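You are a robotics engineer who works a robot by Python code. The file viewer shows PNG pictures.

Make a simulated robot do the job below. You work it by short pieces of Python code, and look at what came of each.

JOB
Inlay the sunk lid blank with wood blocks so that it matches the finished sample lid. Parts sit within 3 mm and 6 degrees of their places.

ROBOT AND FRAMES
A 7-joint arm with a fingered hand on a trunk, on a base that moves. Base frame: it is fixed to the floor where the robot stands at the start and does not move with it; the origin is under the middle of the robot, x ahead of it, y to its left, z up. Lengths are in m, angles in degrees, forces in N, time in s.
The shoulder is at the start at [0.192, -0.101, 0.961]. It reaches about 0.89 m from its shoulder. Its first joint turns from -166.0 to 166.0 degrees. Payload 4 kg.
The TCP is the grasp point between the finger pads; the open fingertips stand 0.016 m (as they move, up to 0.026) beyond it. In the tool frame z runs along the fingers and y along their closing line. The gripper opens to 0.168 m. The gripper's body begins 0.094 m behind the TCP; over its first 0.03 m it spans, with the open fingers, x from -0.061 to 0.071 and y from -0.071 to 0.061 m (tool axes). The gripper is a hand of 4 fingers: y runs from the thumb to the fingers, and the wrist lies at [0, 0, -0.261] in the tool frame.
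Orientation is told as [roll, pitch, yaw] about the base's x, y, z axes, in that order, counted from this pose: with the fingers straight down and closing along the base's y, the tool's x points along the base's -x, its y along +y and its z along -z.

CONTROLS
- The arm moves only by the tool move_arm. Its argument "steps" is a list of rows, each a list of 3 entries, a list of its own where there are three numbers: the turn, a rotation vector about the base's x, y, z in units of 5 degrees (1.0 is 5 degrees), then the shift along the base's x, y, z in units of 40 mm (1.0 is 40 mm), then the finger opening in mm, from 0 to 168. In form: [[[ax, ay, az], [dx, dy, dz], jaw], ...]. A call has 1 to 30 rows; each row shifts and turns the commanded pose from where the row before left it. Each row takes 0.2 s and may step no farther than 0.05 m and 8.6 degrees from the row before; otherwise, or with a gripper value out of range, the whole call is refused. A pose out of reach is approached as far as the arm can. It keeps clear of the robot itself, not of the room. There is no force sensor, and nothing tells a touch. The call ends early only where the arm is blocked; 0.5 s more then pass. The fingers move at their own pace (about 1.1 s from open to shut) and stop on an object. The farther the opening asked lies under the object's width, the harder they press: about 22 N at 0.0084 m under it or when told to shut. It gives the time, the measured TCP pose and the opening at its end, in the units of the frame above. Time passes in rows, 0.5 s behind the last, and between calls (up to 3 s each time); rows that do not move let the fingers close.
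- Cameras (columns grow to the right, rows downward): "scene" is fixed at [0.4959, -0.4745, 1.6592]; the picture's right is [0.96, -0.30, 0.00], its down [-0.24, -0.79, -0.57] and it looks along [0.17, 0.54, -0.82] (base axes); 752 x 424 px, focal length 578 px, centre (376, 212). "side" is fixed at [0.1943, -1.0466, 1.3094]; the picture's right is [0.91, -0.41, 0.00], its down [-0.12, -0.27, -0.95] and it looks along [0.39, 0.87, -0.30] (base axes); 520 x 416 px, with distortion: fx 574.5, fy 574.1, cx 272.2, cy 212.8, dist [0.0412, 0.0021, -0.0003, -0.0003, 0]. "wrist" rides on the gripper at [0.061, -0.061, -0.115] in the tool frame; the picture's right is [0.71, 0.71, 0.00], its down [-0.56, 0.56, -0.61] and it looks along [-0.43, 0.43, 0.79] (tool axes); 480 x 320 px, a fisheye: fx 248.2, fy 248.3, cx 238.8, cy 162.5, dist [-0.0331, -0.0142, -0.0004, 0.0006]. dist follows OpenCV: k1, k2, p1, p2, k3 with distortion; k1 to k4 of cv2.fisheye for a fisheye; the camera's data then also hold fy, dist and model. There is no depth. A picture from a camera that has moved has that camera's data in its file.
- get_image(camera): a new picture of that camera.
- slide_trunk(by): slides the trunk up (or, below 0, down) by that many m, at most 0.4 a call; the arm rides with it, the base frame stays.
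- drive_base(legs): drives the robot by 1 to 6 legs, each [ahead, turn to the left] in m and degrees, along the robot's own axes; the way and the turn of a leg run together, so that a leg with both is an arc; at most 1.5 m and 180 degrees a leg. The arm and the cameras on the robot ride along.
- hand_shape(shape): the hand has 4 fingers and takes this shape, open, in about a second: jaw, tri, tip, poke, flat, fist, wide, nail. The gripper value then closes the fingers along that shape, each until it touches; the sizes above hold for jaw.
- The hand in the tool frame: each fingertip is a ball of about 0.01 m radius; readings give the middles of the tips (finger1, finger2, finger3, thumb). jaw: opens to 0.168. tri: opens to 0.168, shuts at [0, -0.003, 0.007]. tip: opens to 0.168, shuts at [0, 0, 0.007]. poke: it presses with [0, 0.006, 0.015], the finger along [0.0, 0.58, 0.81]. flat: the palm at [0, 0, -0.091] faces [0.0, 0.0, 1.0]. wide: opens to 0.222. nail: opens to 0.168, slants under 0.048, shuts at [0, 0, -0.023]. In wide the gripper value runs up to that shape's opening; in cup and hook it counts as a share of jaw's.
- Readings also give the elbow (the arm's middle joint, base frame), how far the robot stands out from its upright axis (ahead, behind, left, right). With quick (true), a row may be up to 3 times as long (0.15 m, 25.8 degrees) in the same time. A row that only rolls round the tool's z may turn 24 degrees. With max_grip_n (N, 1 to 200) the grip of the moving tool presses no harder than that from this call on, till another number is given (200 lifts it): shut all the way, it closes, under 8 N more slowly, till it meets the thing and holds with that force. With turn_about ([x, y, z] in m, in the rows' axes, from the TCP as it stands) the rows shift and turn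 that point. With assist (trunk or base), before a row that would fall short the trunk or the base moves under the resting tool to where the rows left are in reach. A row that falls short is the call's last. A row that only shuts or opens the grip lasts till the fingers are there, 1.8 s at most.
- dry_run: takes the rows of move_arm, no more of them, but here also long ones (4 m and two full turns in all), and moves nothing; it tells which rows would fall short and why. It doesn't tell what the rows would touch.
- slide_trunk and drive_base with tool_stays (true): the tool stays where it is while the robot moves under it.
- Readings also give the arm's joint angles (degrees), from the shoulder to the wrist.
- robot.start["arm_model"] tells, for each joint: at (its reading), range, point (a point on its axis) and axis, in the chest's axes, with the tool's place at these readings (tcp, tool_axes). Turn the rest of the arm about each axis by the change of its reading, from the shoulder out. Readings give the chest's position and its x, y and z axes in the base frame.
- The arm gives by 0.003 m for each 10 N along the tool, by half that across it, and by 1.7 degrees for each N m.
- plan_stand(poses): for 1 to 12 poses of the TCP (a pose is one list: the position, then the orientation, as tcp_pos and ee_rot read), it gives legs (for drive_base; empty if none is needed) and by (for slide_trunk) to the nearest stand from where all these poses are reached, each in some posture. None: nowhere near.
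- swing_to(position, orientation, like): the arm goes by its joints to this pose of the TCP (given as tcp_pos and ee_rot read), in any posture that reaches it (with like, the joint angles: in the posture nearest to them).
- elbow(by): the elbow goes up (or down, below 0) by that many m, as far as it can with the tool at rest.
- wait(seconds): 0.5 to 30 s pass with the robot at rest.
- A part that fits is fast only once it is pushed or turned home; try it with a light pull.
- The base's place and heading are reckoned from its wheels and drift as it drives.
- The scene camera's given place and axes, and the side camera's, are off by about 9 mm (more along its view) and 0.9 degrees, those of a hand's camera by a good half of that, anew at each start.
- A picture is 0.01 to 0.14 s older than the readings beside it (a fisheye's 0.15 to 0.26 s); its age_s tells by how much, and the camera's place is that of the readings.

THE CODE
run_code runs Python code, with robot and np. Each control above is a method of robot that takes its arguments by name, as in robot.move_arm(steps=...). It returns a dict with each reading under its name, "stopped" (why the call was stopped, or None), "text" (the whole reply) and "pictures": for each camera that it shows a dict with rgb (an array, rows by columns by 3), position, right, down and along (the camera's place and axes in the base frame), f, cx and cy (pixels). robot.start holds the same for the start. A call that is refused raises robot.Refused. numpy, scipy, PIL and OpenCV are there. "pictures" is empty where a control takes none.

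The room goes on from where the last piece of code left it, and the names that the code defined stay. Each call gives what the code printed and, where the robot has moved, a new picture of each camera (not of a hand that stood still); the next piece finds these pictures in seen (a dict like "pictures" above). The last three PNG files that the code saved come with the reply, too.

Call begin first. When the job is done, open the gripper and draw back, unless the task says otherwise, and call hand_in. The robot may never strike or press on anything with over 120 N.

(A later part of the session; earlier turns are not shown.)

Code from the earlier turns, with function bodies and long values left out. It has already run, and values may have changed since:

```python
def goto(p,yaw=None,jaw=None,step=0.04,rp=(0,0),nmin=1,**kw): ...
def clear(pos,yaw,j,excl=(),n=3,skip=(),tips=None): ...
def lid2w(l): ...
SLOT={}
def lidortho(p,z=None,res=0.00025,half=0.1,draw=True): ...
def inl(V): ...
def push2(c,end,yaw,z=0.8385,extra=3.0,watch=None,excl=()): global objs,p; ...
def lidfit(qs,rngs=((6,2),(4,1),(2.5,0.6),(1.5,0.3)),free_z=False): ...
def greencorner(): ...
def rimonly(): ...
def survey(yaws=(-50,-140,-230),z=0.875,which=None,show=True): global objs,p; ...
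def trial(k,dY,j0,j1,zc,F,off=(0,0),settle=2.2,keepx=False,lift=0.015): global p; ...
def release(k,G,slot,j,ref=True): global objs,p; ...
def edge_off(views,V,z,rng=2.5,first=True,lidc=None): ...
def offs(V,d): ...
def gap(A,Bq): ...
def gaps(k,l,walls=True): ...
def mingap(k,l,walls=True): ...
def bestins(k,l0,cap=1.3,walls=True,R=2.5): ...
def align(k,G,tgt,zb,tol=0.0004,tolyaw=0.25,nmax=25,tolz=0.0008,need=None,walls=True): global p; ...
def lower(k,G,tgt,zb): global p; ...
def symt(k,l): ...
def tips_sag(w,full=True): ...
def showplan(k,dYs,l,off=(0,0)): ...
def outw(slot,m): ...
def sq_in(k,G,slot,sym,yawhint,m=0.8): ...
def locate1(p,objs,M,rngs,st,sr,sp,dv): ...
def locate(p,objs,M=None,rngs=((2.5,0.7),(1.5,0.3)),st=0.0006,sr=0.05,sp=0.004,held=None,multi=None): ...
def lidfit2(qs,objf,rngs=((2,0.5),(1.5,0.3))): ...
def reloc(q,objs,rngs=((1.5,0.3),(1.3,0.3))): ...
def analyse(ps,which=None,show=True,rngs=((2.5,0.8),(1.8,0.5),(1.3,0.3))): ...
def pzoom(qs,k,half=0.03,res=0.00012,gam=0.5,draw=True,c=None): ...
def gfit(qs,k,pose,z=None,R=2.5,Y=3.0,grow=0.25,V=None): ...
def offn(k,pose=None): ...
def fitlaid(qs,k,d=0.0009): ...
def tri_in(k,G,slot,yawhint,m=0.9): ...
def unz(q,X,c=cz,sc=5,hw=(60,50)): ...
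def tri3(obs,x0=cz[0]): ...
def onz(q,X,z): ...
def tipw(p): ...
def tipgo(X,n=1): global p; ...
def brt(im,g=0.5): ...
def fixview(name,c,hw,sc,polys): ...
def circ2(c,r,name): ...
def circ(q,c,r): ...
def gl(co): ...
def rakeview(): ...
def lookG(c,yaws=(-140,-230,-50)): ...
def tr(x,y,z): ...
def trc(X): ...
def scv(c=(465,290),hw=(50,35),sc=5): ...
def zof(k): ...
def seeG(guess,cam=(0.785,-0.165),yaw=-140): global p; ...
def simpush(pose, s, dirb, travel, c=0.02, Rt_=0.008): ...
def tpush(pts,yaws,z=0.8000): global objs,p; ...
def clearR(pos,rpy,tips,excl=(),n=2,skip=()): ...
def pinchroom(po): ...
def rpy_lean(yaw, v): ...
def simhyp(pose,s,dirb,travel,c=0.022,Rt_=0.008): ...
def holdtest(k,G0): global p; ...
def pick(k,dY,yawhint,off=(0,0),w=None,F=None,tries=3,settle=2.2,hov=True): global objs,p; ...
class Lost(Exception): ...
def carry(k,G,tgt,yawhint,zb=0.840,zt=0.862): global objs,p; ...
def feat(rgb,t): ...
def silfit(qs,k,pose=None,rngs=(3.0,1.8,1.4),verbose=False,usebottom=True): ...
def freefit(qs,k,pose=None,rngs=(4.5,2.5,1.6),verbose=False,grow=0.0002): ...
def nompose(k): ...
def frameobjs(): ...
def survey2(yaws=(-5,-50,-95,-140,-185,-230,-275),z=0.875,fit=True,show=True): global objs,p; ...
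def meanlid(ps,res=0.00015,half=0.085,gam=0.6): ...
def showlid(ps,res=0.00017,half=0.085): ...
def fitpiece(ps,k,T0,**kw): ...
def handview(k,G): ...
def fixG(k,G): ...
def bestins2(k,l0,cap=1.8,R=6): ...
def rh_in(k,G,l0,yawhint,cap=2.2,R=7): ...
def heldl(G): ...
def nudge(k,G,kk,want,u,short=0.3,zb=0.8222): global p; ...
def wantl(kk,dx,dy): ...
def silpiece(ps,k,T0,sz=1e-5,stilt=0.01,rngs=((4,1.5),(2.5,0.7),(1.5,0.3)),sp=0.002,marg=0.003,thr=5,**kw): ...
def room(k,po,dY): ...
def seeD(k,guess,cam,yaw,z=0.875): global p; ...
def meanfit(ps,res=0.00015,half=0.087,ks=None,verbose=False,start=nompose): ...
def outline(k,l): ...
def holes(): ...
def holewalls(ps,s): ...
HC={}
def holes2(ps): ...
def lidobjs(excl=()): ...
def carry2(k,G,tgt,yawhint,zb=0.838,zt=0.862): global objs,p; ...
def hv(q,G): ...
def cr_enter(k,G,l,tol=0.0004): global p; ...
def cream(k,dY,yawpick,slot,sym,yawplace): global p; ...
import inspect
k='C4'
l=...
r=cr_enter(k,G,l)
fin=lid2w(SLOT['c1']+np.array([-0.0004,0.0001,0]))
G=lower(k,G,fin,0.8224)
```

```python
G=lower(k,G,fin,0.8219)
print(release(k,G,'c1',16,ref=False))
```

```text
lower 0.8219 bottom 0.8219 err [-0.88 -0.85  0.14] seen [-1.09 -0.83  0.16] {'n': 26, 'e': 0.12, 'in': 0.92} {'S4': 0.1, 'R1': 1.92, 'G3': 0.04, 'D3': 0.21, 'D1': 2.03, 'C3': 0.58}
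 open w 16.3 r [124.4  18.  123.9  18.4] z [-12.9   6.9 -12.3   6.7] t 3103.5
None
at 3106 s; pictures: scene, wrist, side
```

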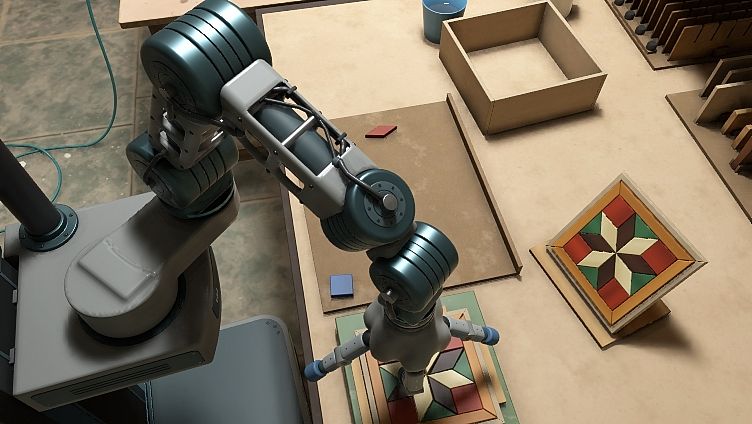

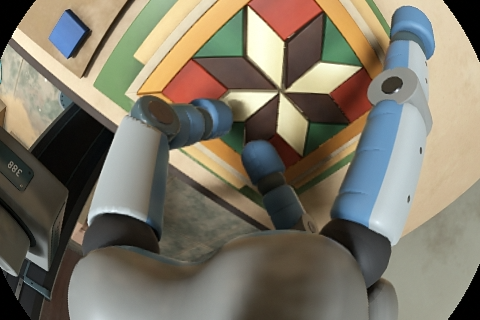

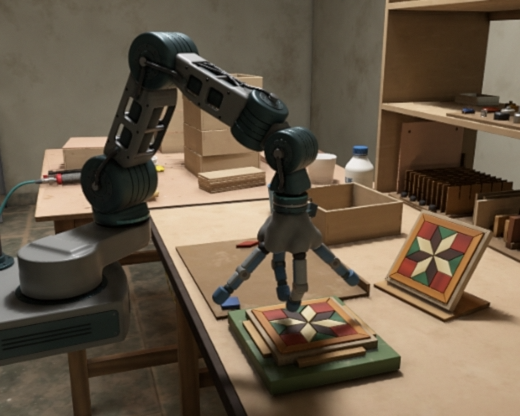

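```python
ps=survey2(fit=False,show=False); meanfit(ps); showlid(ps)
```

```text
lid [ 0.646  -0.2256] -4.95 from start [-3.4 -3.1] 0.47 [[-1.4, -0.3, -0.0], [-0.6, 0.4, 0.1], [-0.5, -0.5, -0.8], [1.3, 0.1, -1.1], [0.0, -0.6, -0.2], [0.9, -0.3, 0.0], [0.2, 1.1, 0.2]]
[0.18, 0.16, 0.16, 0.17, 0.18, 0.19, 0.19]
S2 s1 [ 0.27  0.46 -0.02] {'n': 966, 'e': 0.13, 'in': 0.95}
S1 s0 [ 0.3  -0.19 -0.05] {'n': 980, 'e': 0.15, 'in': 0.93}
S4 s2 [-0.29  0.8  -0.11] {'n': 934, 'e': 0.17, 'in': 0.97}
S3 s3 [ 0.28 -0.34 -0.03] {'n': 766, 'e': 0.26, 'in': 0.86}
R3 r0 [ 0.76  0.68 -0.1 ] |1.02| size -0.37 n 16 rms 0.18 
R2 r3 [ 0.49 -0.66  0.24] |0.82| size -0.4 n 16 rms 0.17 
R4 r2 [-0.82 -0.31  0.29] |0.88| size -0.4 n 16 rms 0.16 
R1 r1 [-0.64  0.94  0.01] |1.14| size -0.33 n 16 rms 0.09 
G2 g1 [-1.56  0.62 -0.07] |1.68| size 0.02 n 12 rms 0.05 
G3 g2 [-0.53 -0.67  0.03] |0.85| size 0.03 n 12 rms 0.07 
G4 g3 [ 0.15 -0.64 -0.11] |0.66| size -0.12 n 12 rms 0.21 
G1 g0 [ 0.48 -1.22  0.07] |1.31| size -0.01 n 12 rms 0.09 
D3 d2 [-1.5  -0.84  1.03] |1.72| size -0.61 n 16 rms 0.13 
D4 d0 [ 2.28 -0.55  2.81] |2.35| size -0.53 n 16 rms 0.07 
D1 d1 [-1.29  2.01  0.67] |2.39| size -0.67 n 16 rms 0.11 
D2 d3 [ 0.97 -0.74  0.33] |1.22| size -0.44 n 16 rms 0.31 
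C1 c3 [ 0.12 -1.16  1.19] |1.17| size 0.3 n 16 rms 0.07 
C2 c0 [ 0.84 -0.02 -0.08] |0.84| size 0.31 n 16 rms 0.03 
C3 c2 [-0.24  0.62  0.45] |0.66| size 0.27 n 16 rms 0.08 
C4 c1 [-0.98 -0.49 -0.56] |1.10| size 0.25 n 16 rms 0.05
at 3125 s; pictures: scene, wrist, side, s.png
```

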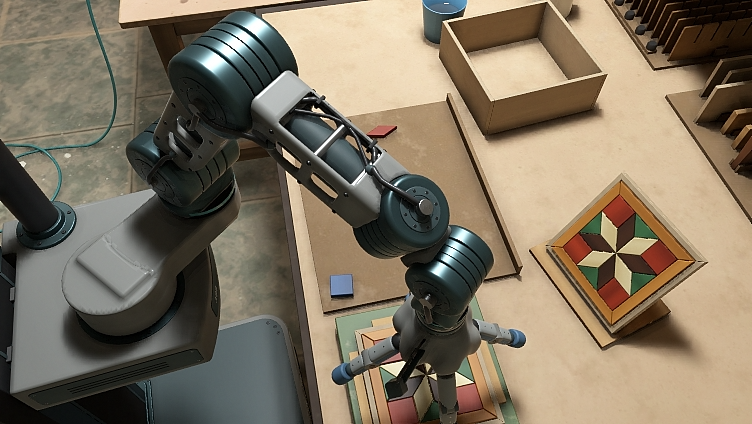

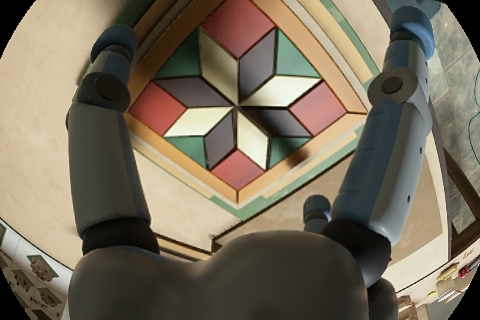

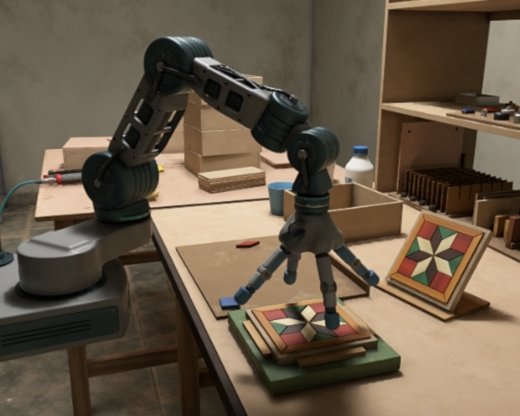

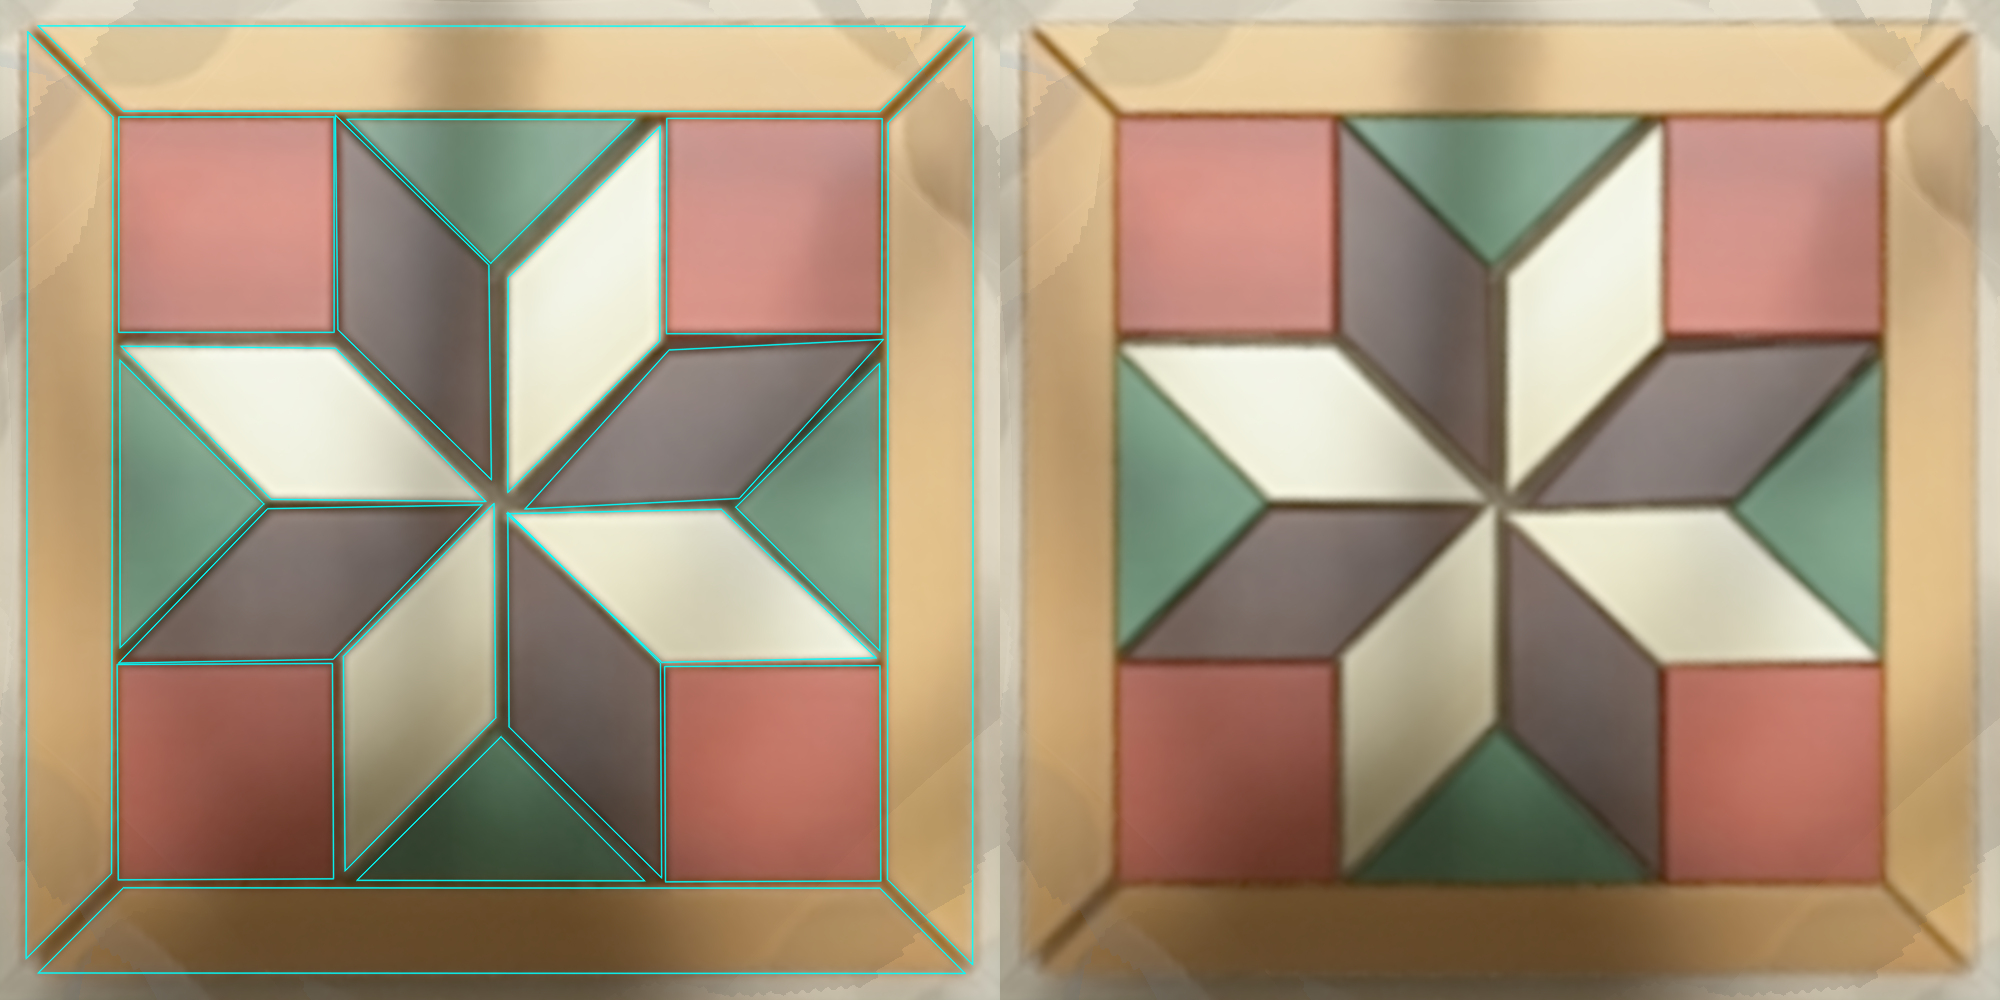

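```python
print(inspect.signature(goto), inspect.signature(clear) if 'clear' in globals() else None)
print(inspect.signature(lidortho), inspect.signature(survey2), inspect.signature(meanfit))
print(type(ps), len(ps), ps[0].keys() if isinstance(ps[0],dict) else type(ps[0]))
r=robot.wait(seconds=0.5); print(r['text'][:900])
```

```text
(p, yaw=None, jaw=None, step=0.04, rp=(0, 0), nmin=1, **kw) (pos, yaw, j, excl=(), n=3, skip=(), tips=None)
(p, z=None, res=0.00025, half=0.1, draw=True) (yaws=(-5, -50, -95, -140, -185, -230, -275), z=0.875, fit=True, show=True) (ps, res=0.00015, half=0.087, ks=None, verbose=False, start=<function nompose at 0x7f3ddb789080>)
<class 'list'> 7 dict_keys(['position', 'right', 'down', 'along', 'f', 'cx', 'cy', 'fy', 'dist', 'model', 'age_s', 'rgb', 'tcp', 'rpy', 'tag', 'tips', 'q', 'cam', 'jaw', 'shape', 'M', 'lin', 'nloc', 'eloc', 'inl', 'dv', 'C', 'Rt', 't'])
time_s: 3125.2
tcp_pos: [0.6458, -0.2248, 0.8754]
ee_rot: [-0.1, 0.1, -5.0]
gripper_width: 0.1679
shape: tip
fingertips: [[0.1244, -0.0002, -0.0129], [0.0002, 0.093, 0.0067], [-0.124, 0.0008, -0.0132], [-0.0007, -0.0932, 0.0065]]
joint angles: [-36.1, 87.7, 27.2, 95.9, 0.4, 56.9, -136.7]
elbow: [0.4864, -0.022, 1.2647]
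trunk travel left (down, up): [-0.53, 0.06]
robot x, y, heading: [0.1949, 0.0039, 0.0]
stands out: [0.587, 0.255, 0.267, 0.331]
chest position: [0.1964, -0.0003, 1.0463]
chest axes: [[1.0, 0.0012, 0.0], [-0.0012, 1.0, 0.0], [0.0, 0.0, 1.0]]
at 3125 s; pictures: scene, wrist, side
```

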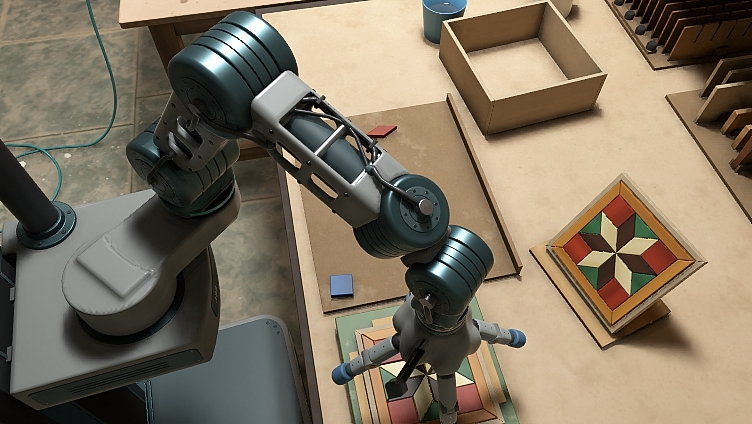

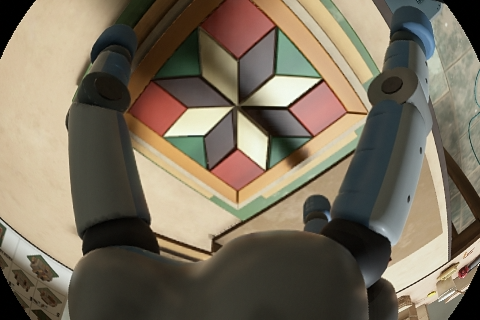

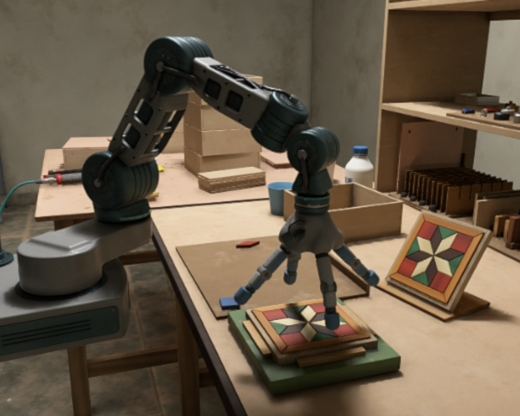

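```python
goto(np.array([0.646,-0.225,0.99]),-5)
goto(np.array([0.60,0.08,1.0]),-5)
robot.wait(seconds=1.0)
import cv2
from PIL import Image
def _avg(cam,n=4):
    return np.mean([robot.get_image(camera=cam)['pictures'][cam]['rgb'].astype(float) for _ in range(n)],0)
SCF=_avg('scene'); SIF=_avg('side')
def _warp(im,q,n=500):
    H=cv2.getPerspectiveTransform(np.float32(q),np.float32([[20,20],[n-20,20],[n-20,n-20],[20,n-20]]))
    return cv2.warpPerspective(np.clip(im,0,255).astype(np.uint8),H,(n,n),flags=cv2.INTER_CUBIC)
a=_warp(SCF,[[622,181],[700,262],[614,326],[552,246]])
Image.fromarray(a).save('fa.png')
b=cv2.resize(np.clip(SIF[270:400,215:415],0,255).astype(np.uint8),None,fx=6,fy=6,interpolation=cv2.INTER_CUBIC)
Image.fromarray(b).save('fb.png')
c=cv2.resize(np.clip(SCF[280:424,320:530],0,255).astype(np.uint8),None,fx=6,fy=6,interpolation=cv2.INTER_CUBIC)
Image.fromarray(c).save('fc.png')
```

```text
at 3129 s; pictures: scene, wrist, side, fa.png, fb.png, fc.png
```

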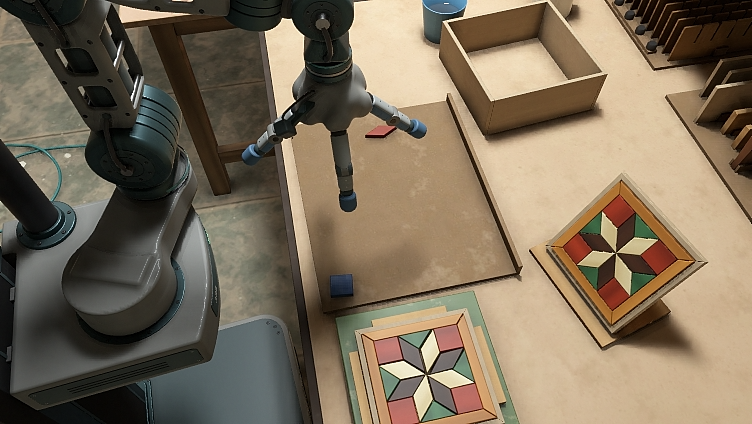

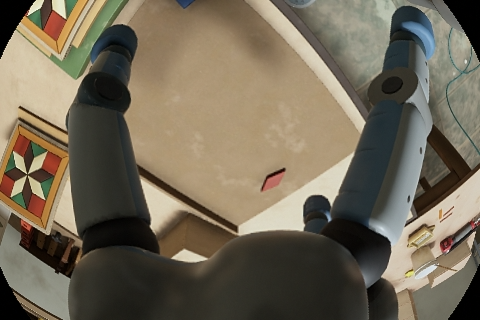

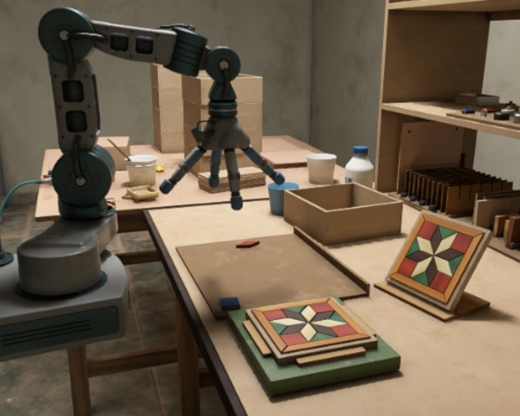

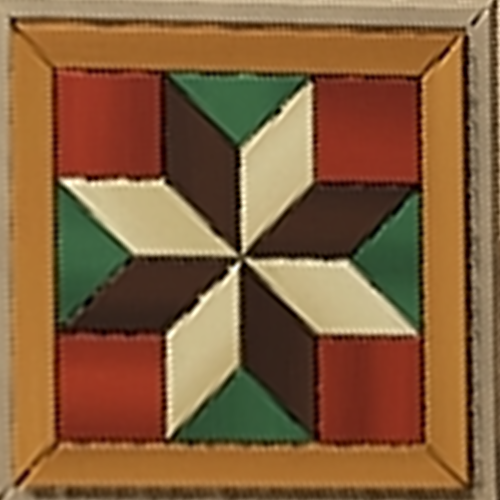

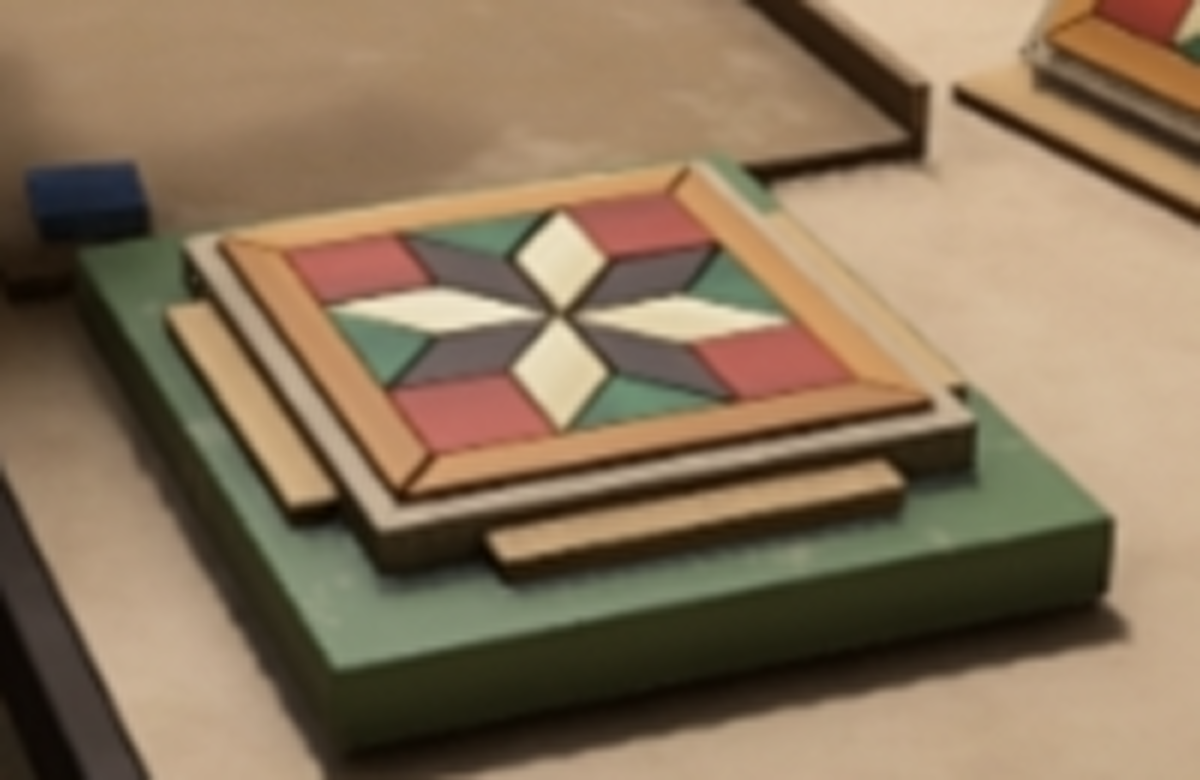

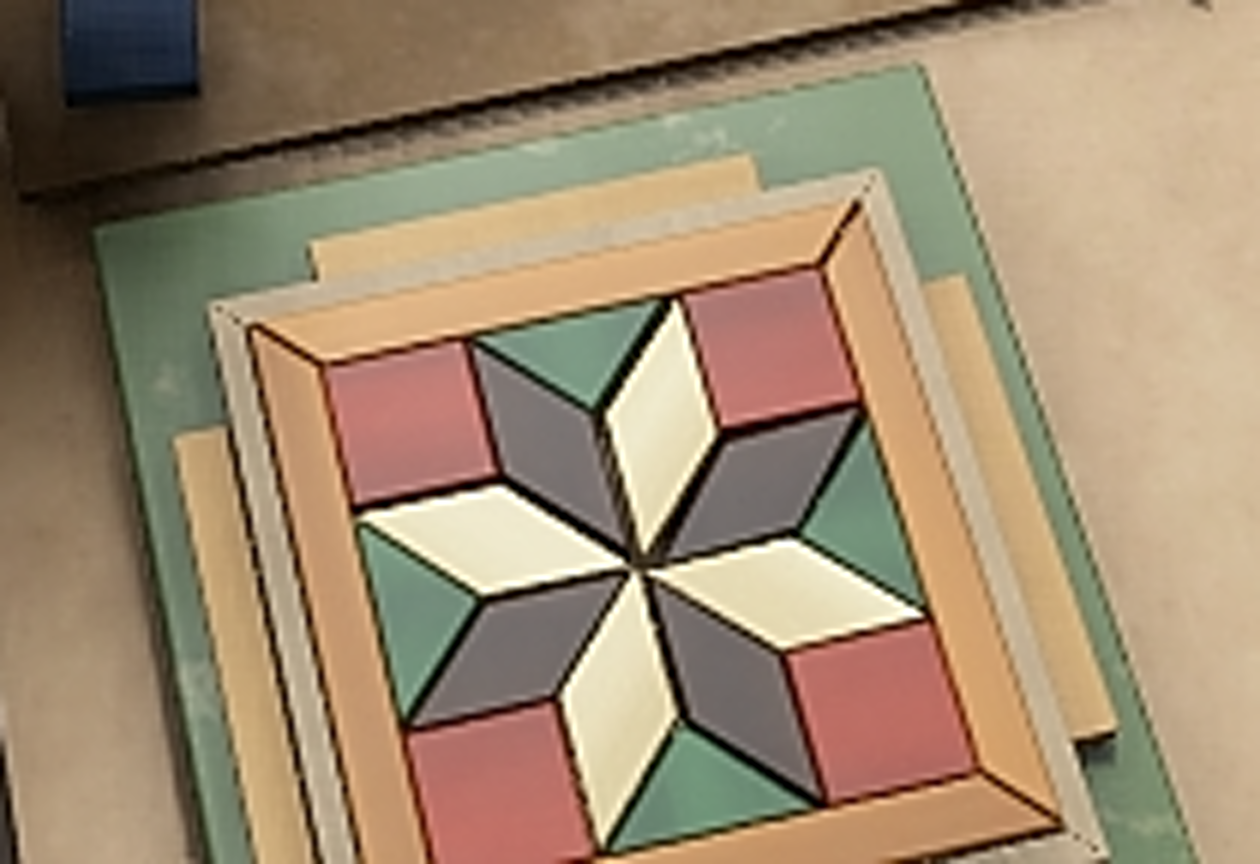

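```python
goto(np.array([0.58,-0.02,1.10]),-5)
robot.wait(seconds=1.0)
SC1=_avg('scene'); SI1=_avg('side')
s0=robot.start['pictures']['scene']['rgb']; i0=robot.start['pictures']['side']['rgb']
u8=lambda a: np.clip(a,0,255).astype(np.uint8)
Image.fromarray(cv2.resize(np.vstack([s0,u8(SC1)]),None,fx=1.6,fy=1.6,interpolation=cv2.INTER_CUBIC)).save('fa.png')
Image.fromarray(cv2.resize(np.hstack([i0,u8(SI1)]),None,fx=1.6,fy=1.6,interpolation=cv2.INTER_CUBIC)).save('fb.png')
d=np.abs(cv2.GaussianBlur(s0.astype(float),(0,0),1)-cv2.GaussianBlur(SC1,(0,0),1)).max(2)
Image.fromarray(cv2.resize(u8(d*4),None,fx=1.6,fy=1.6)).save('fc.png')
```

```text
at 3132 s; pictures: scene, wrist, side, fa.png, fb.png, fc.png
```

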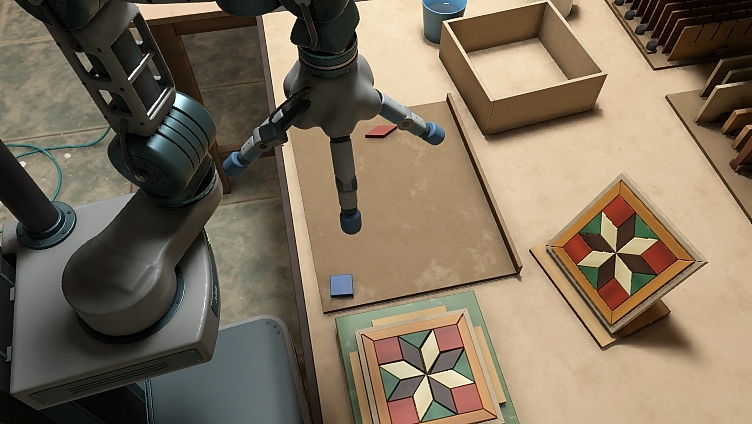

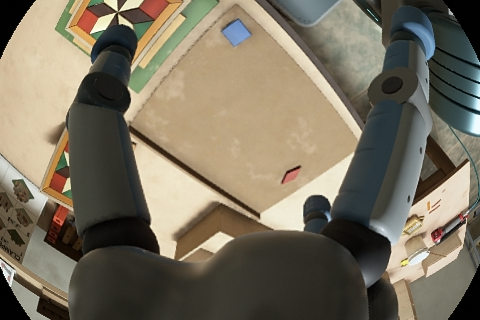

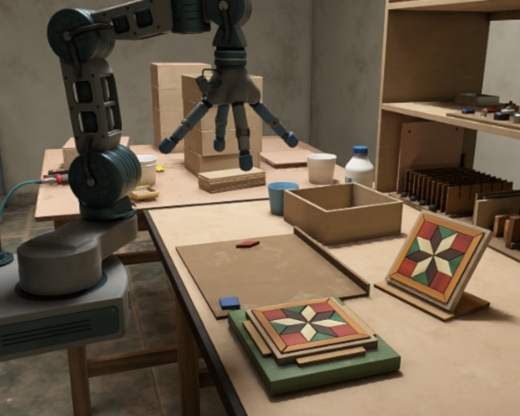

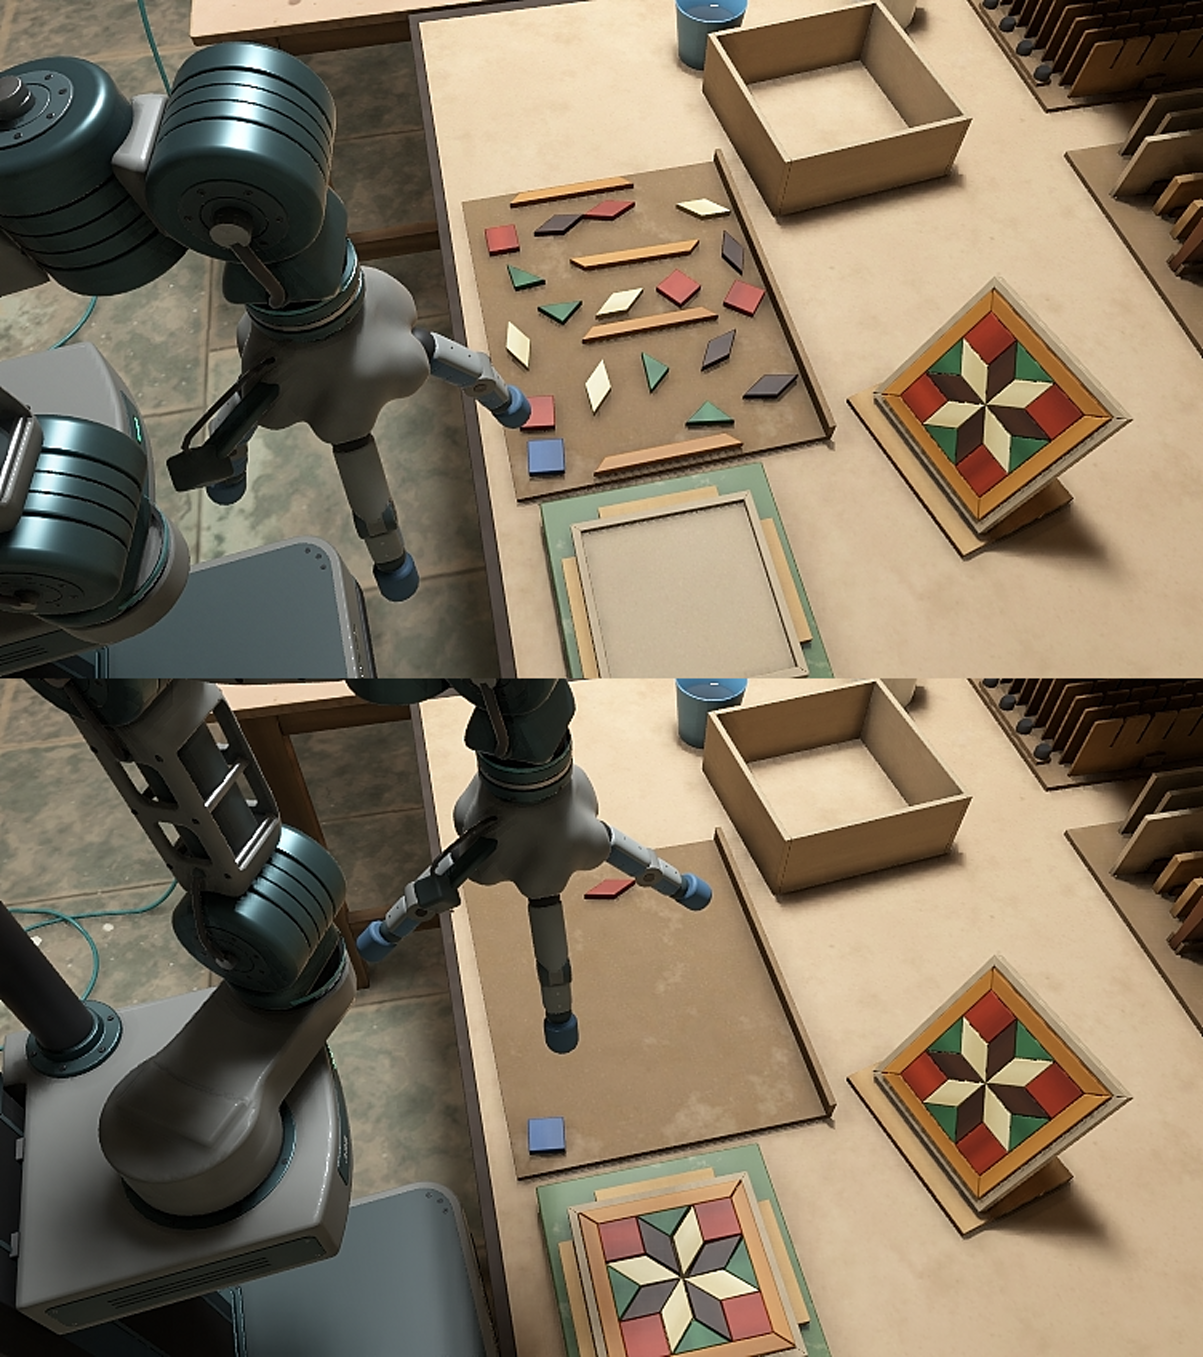

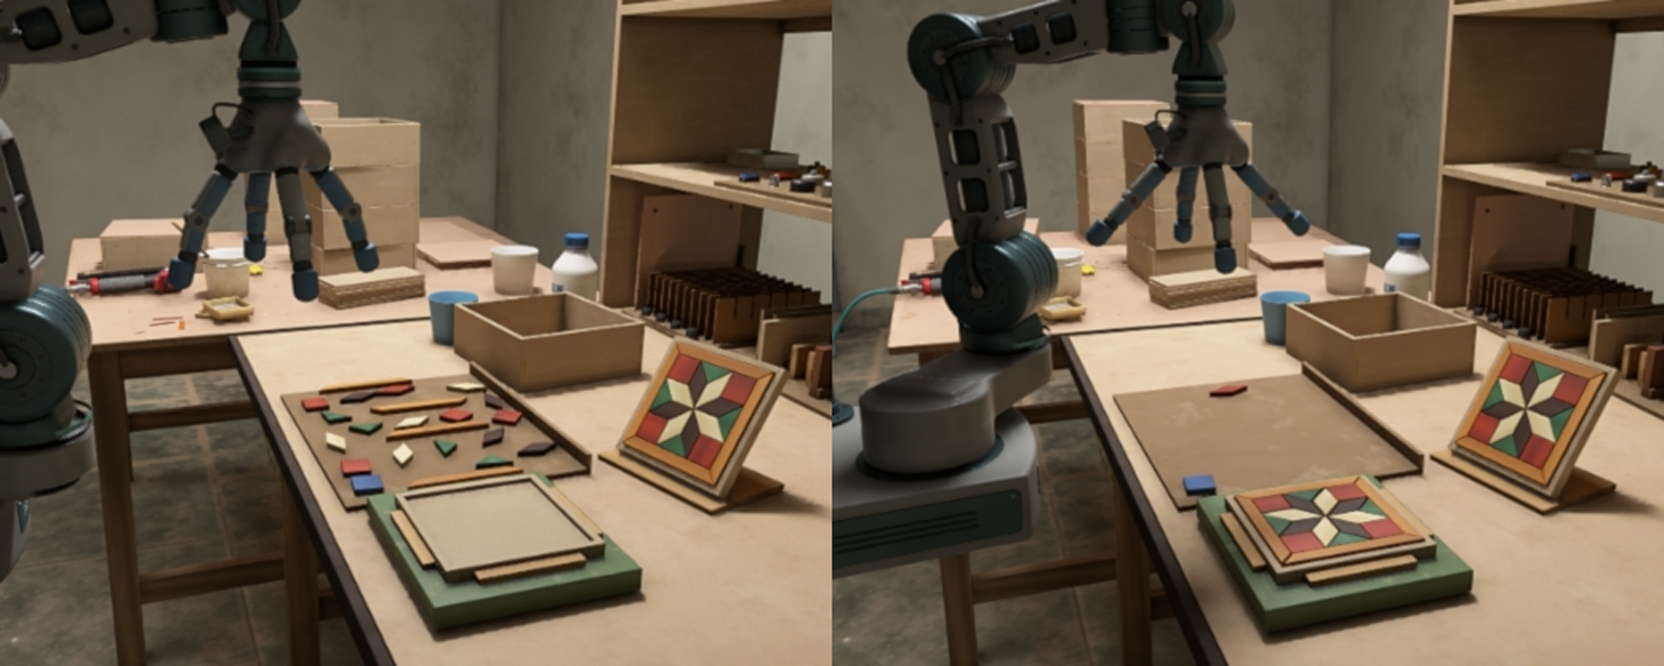

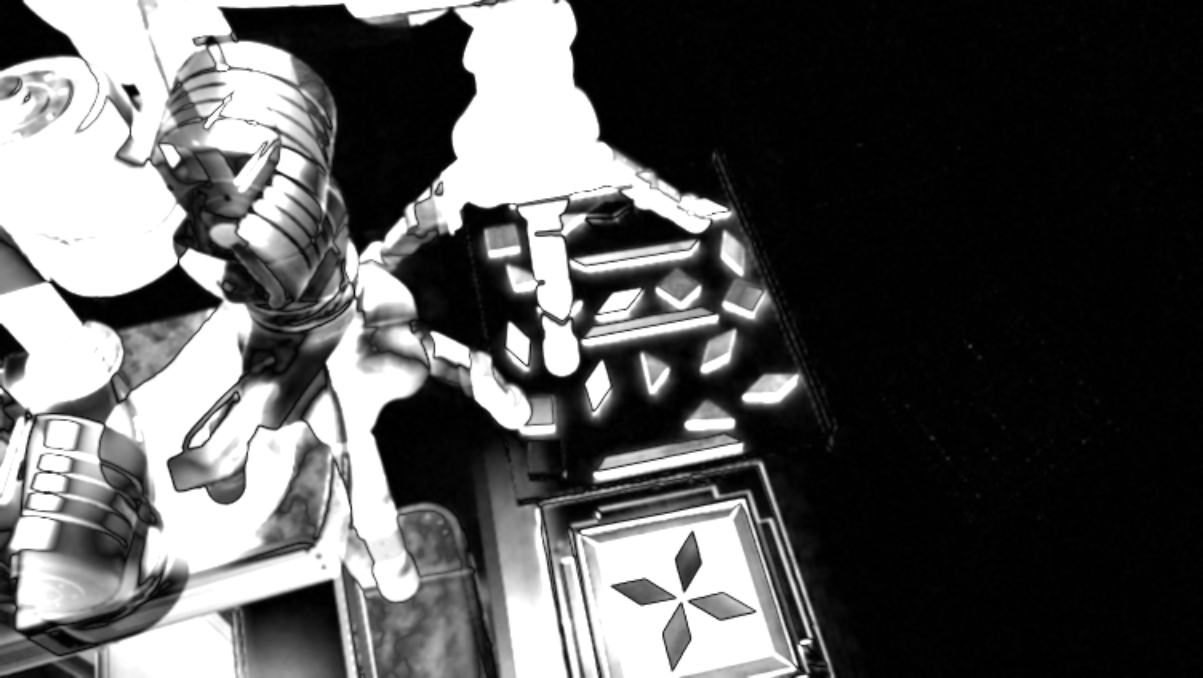

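Request:
hand_in()

```text
Handed in.
```

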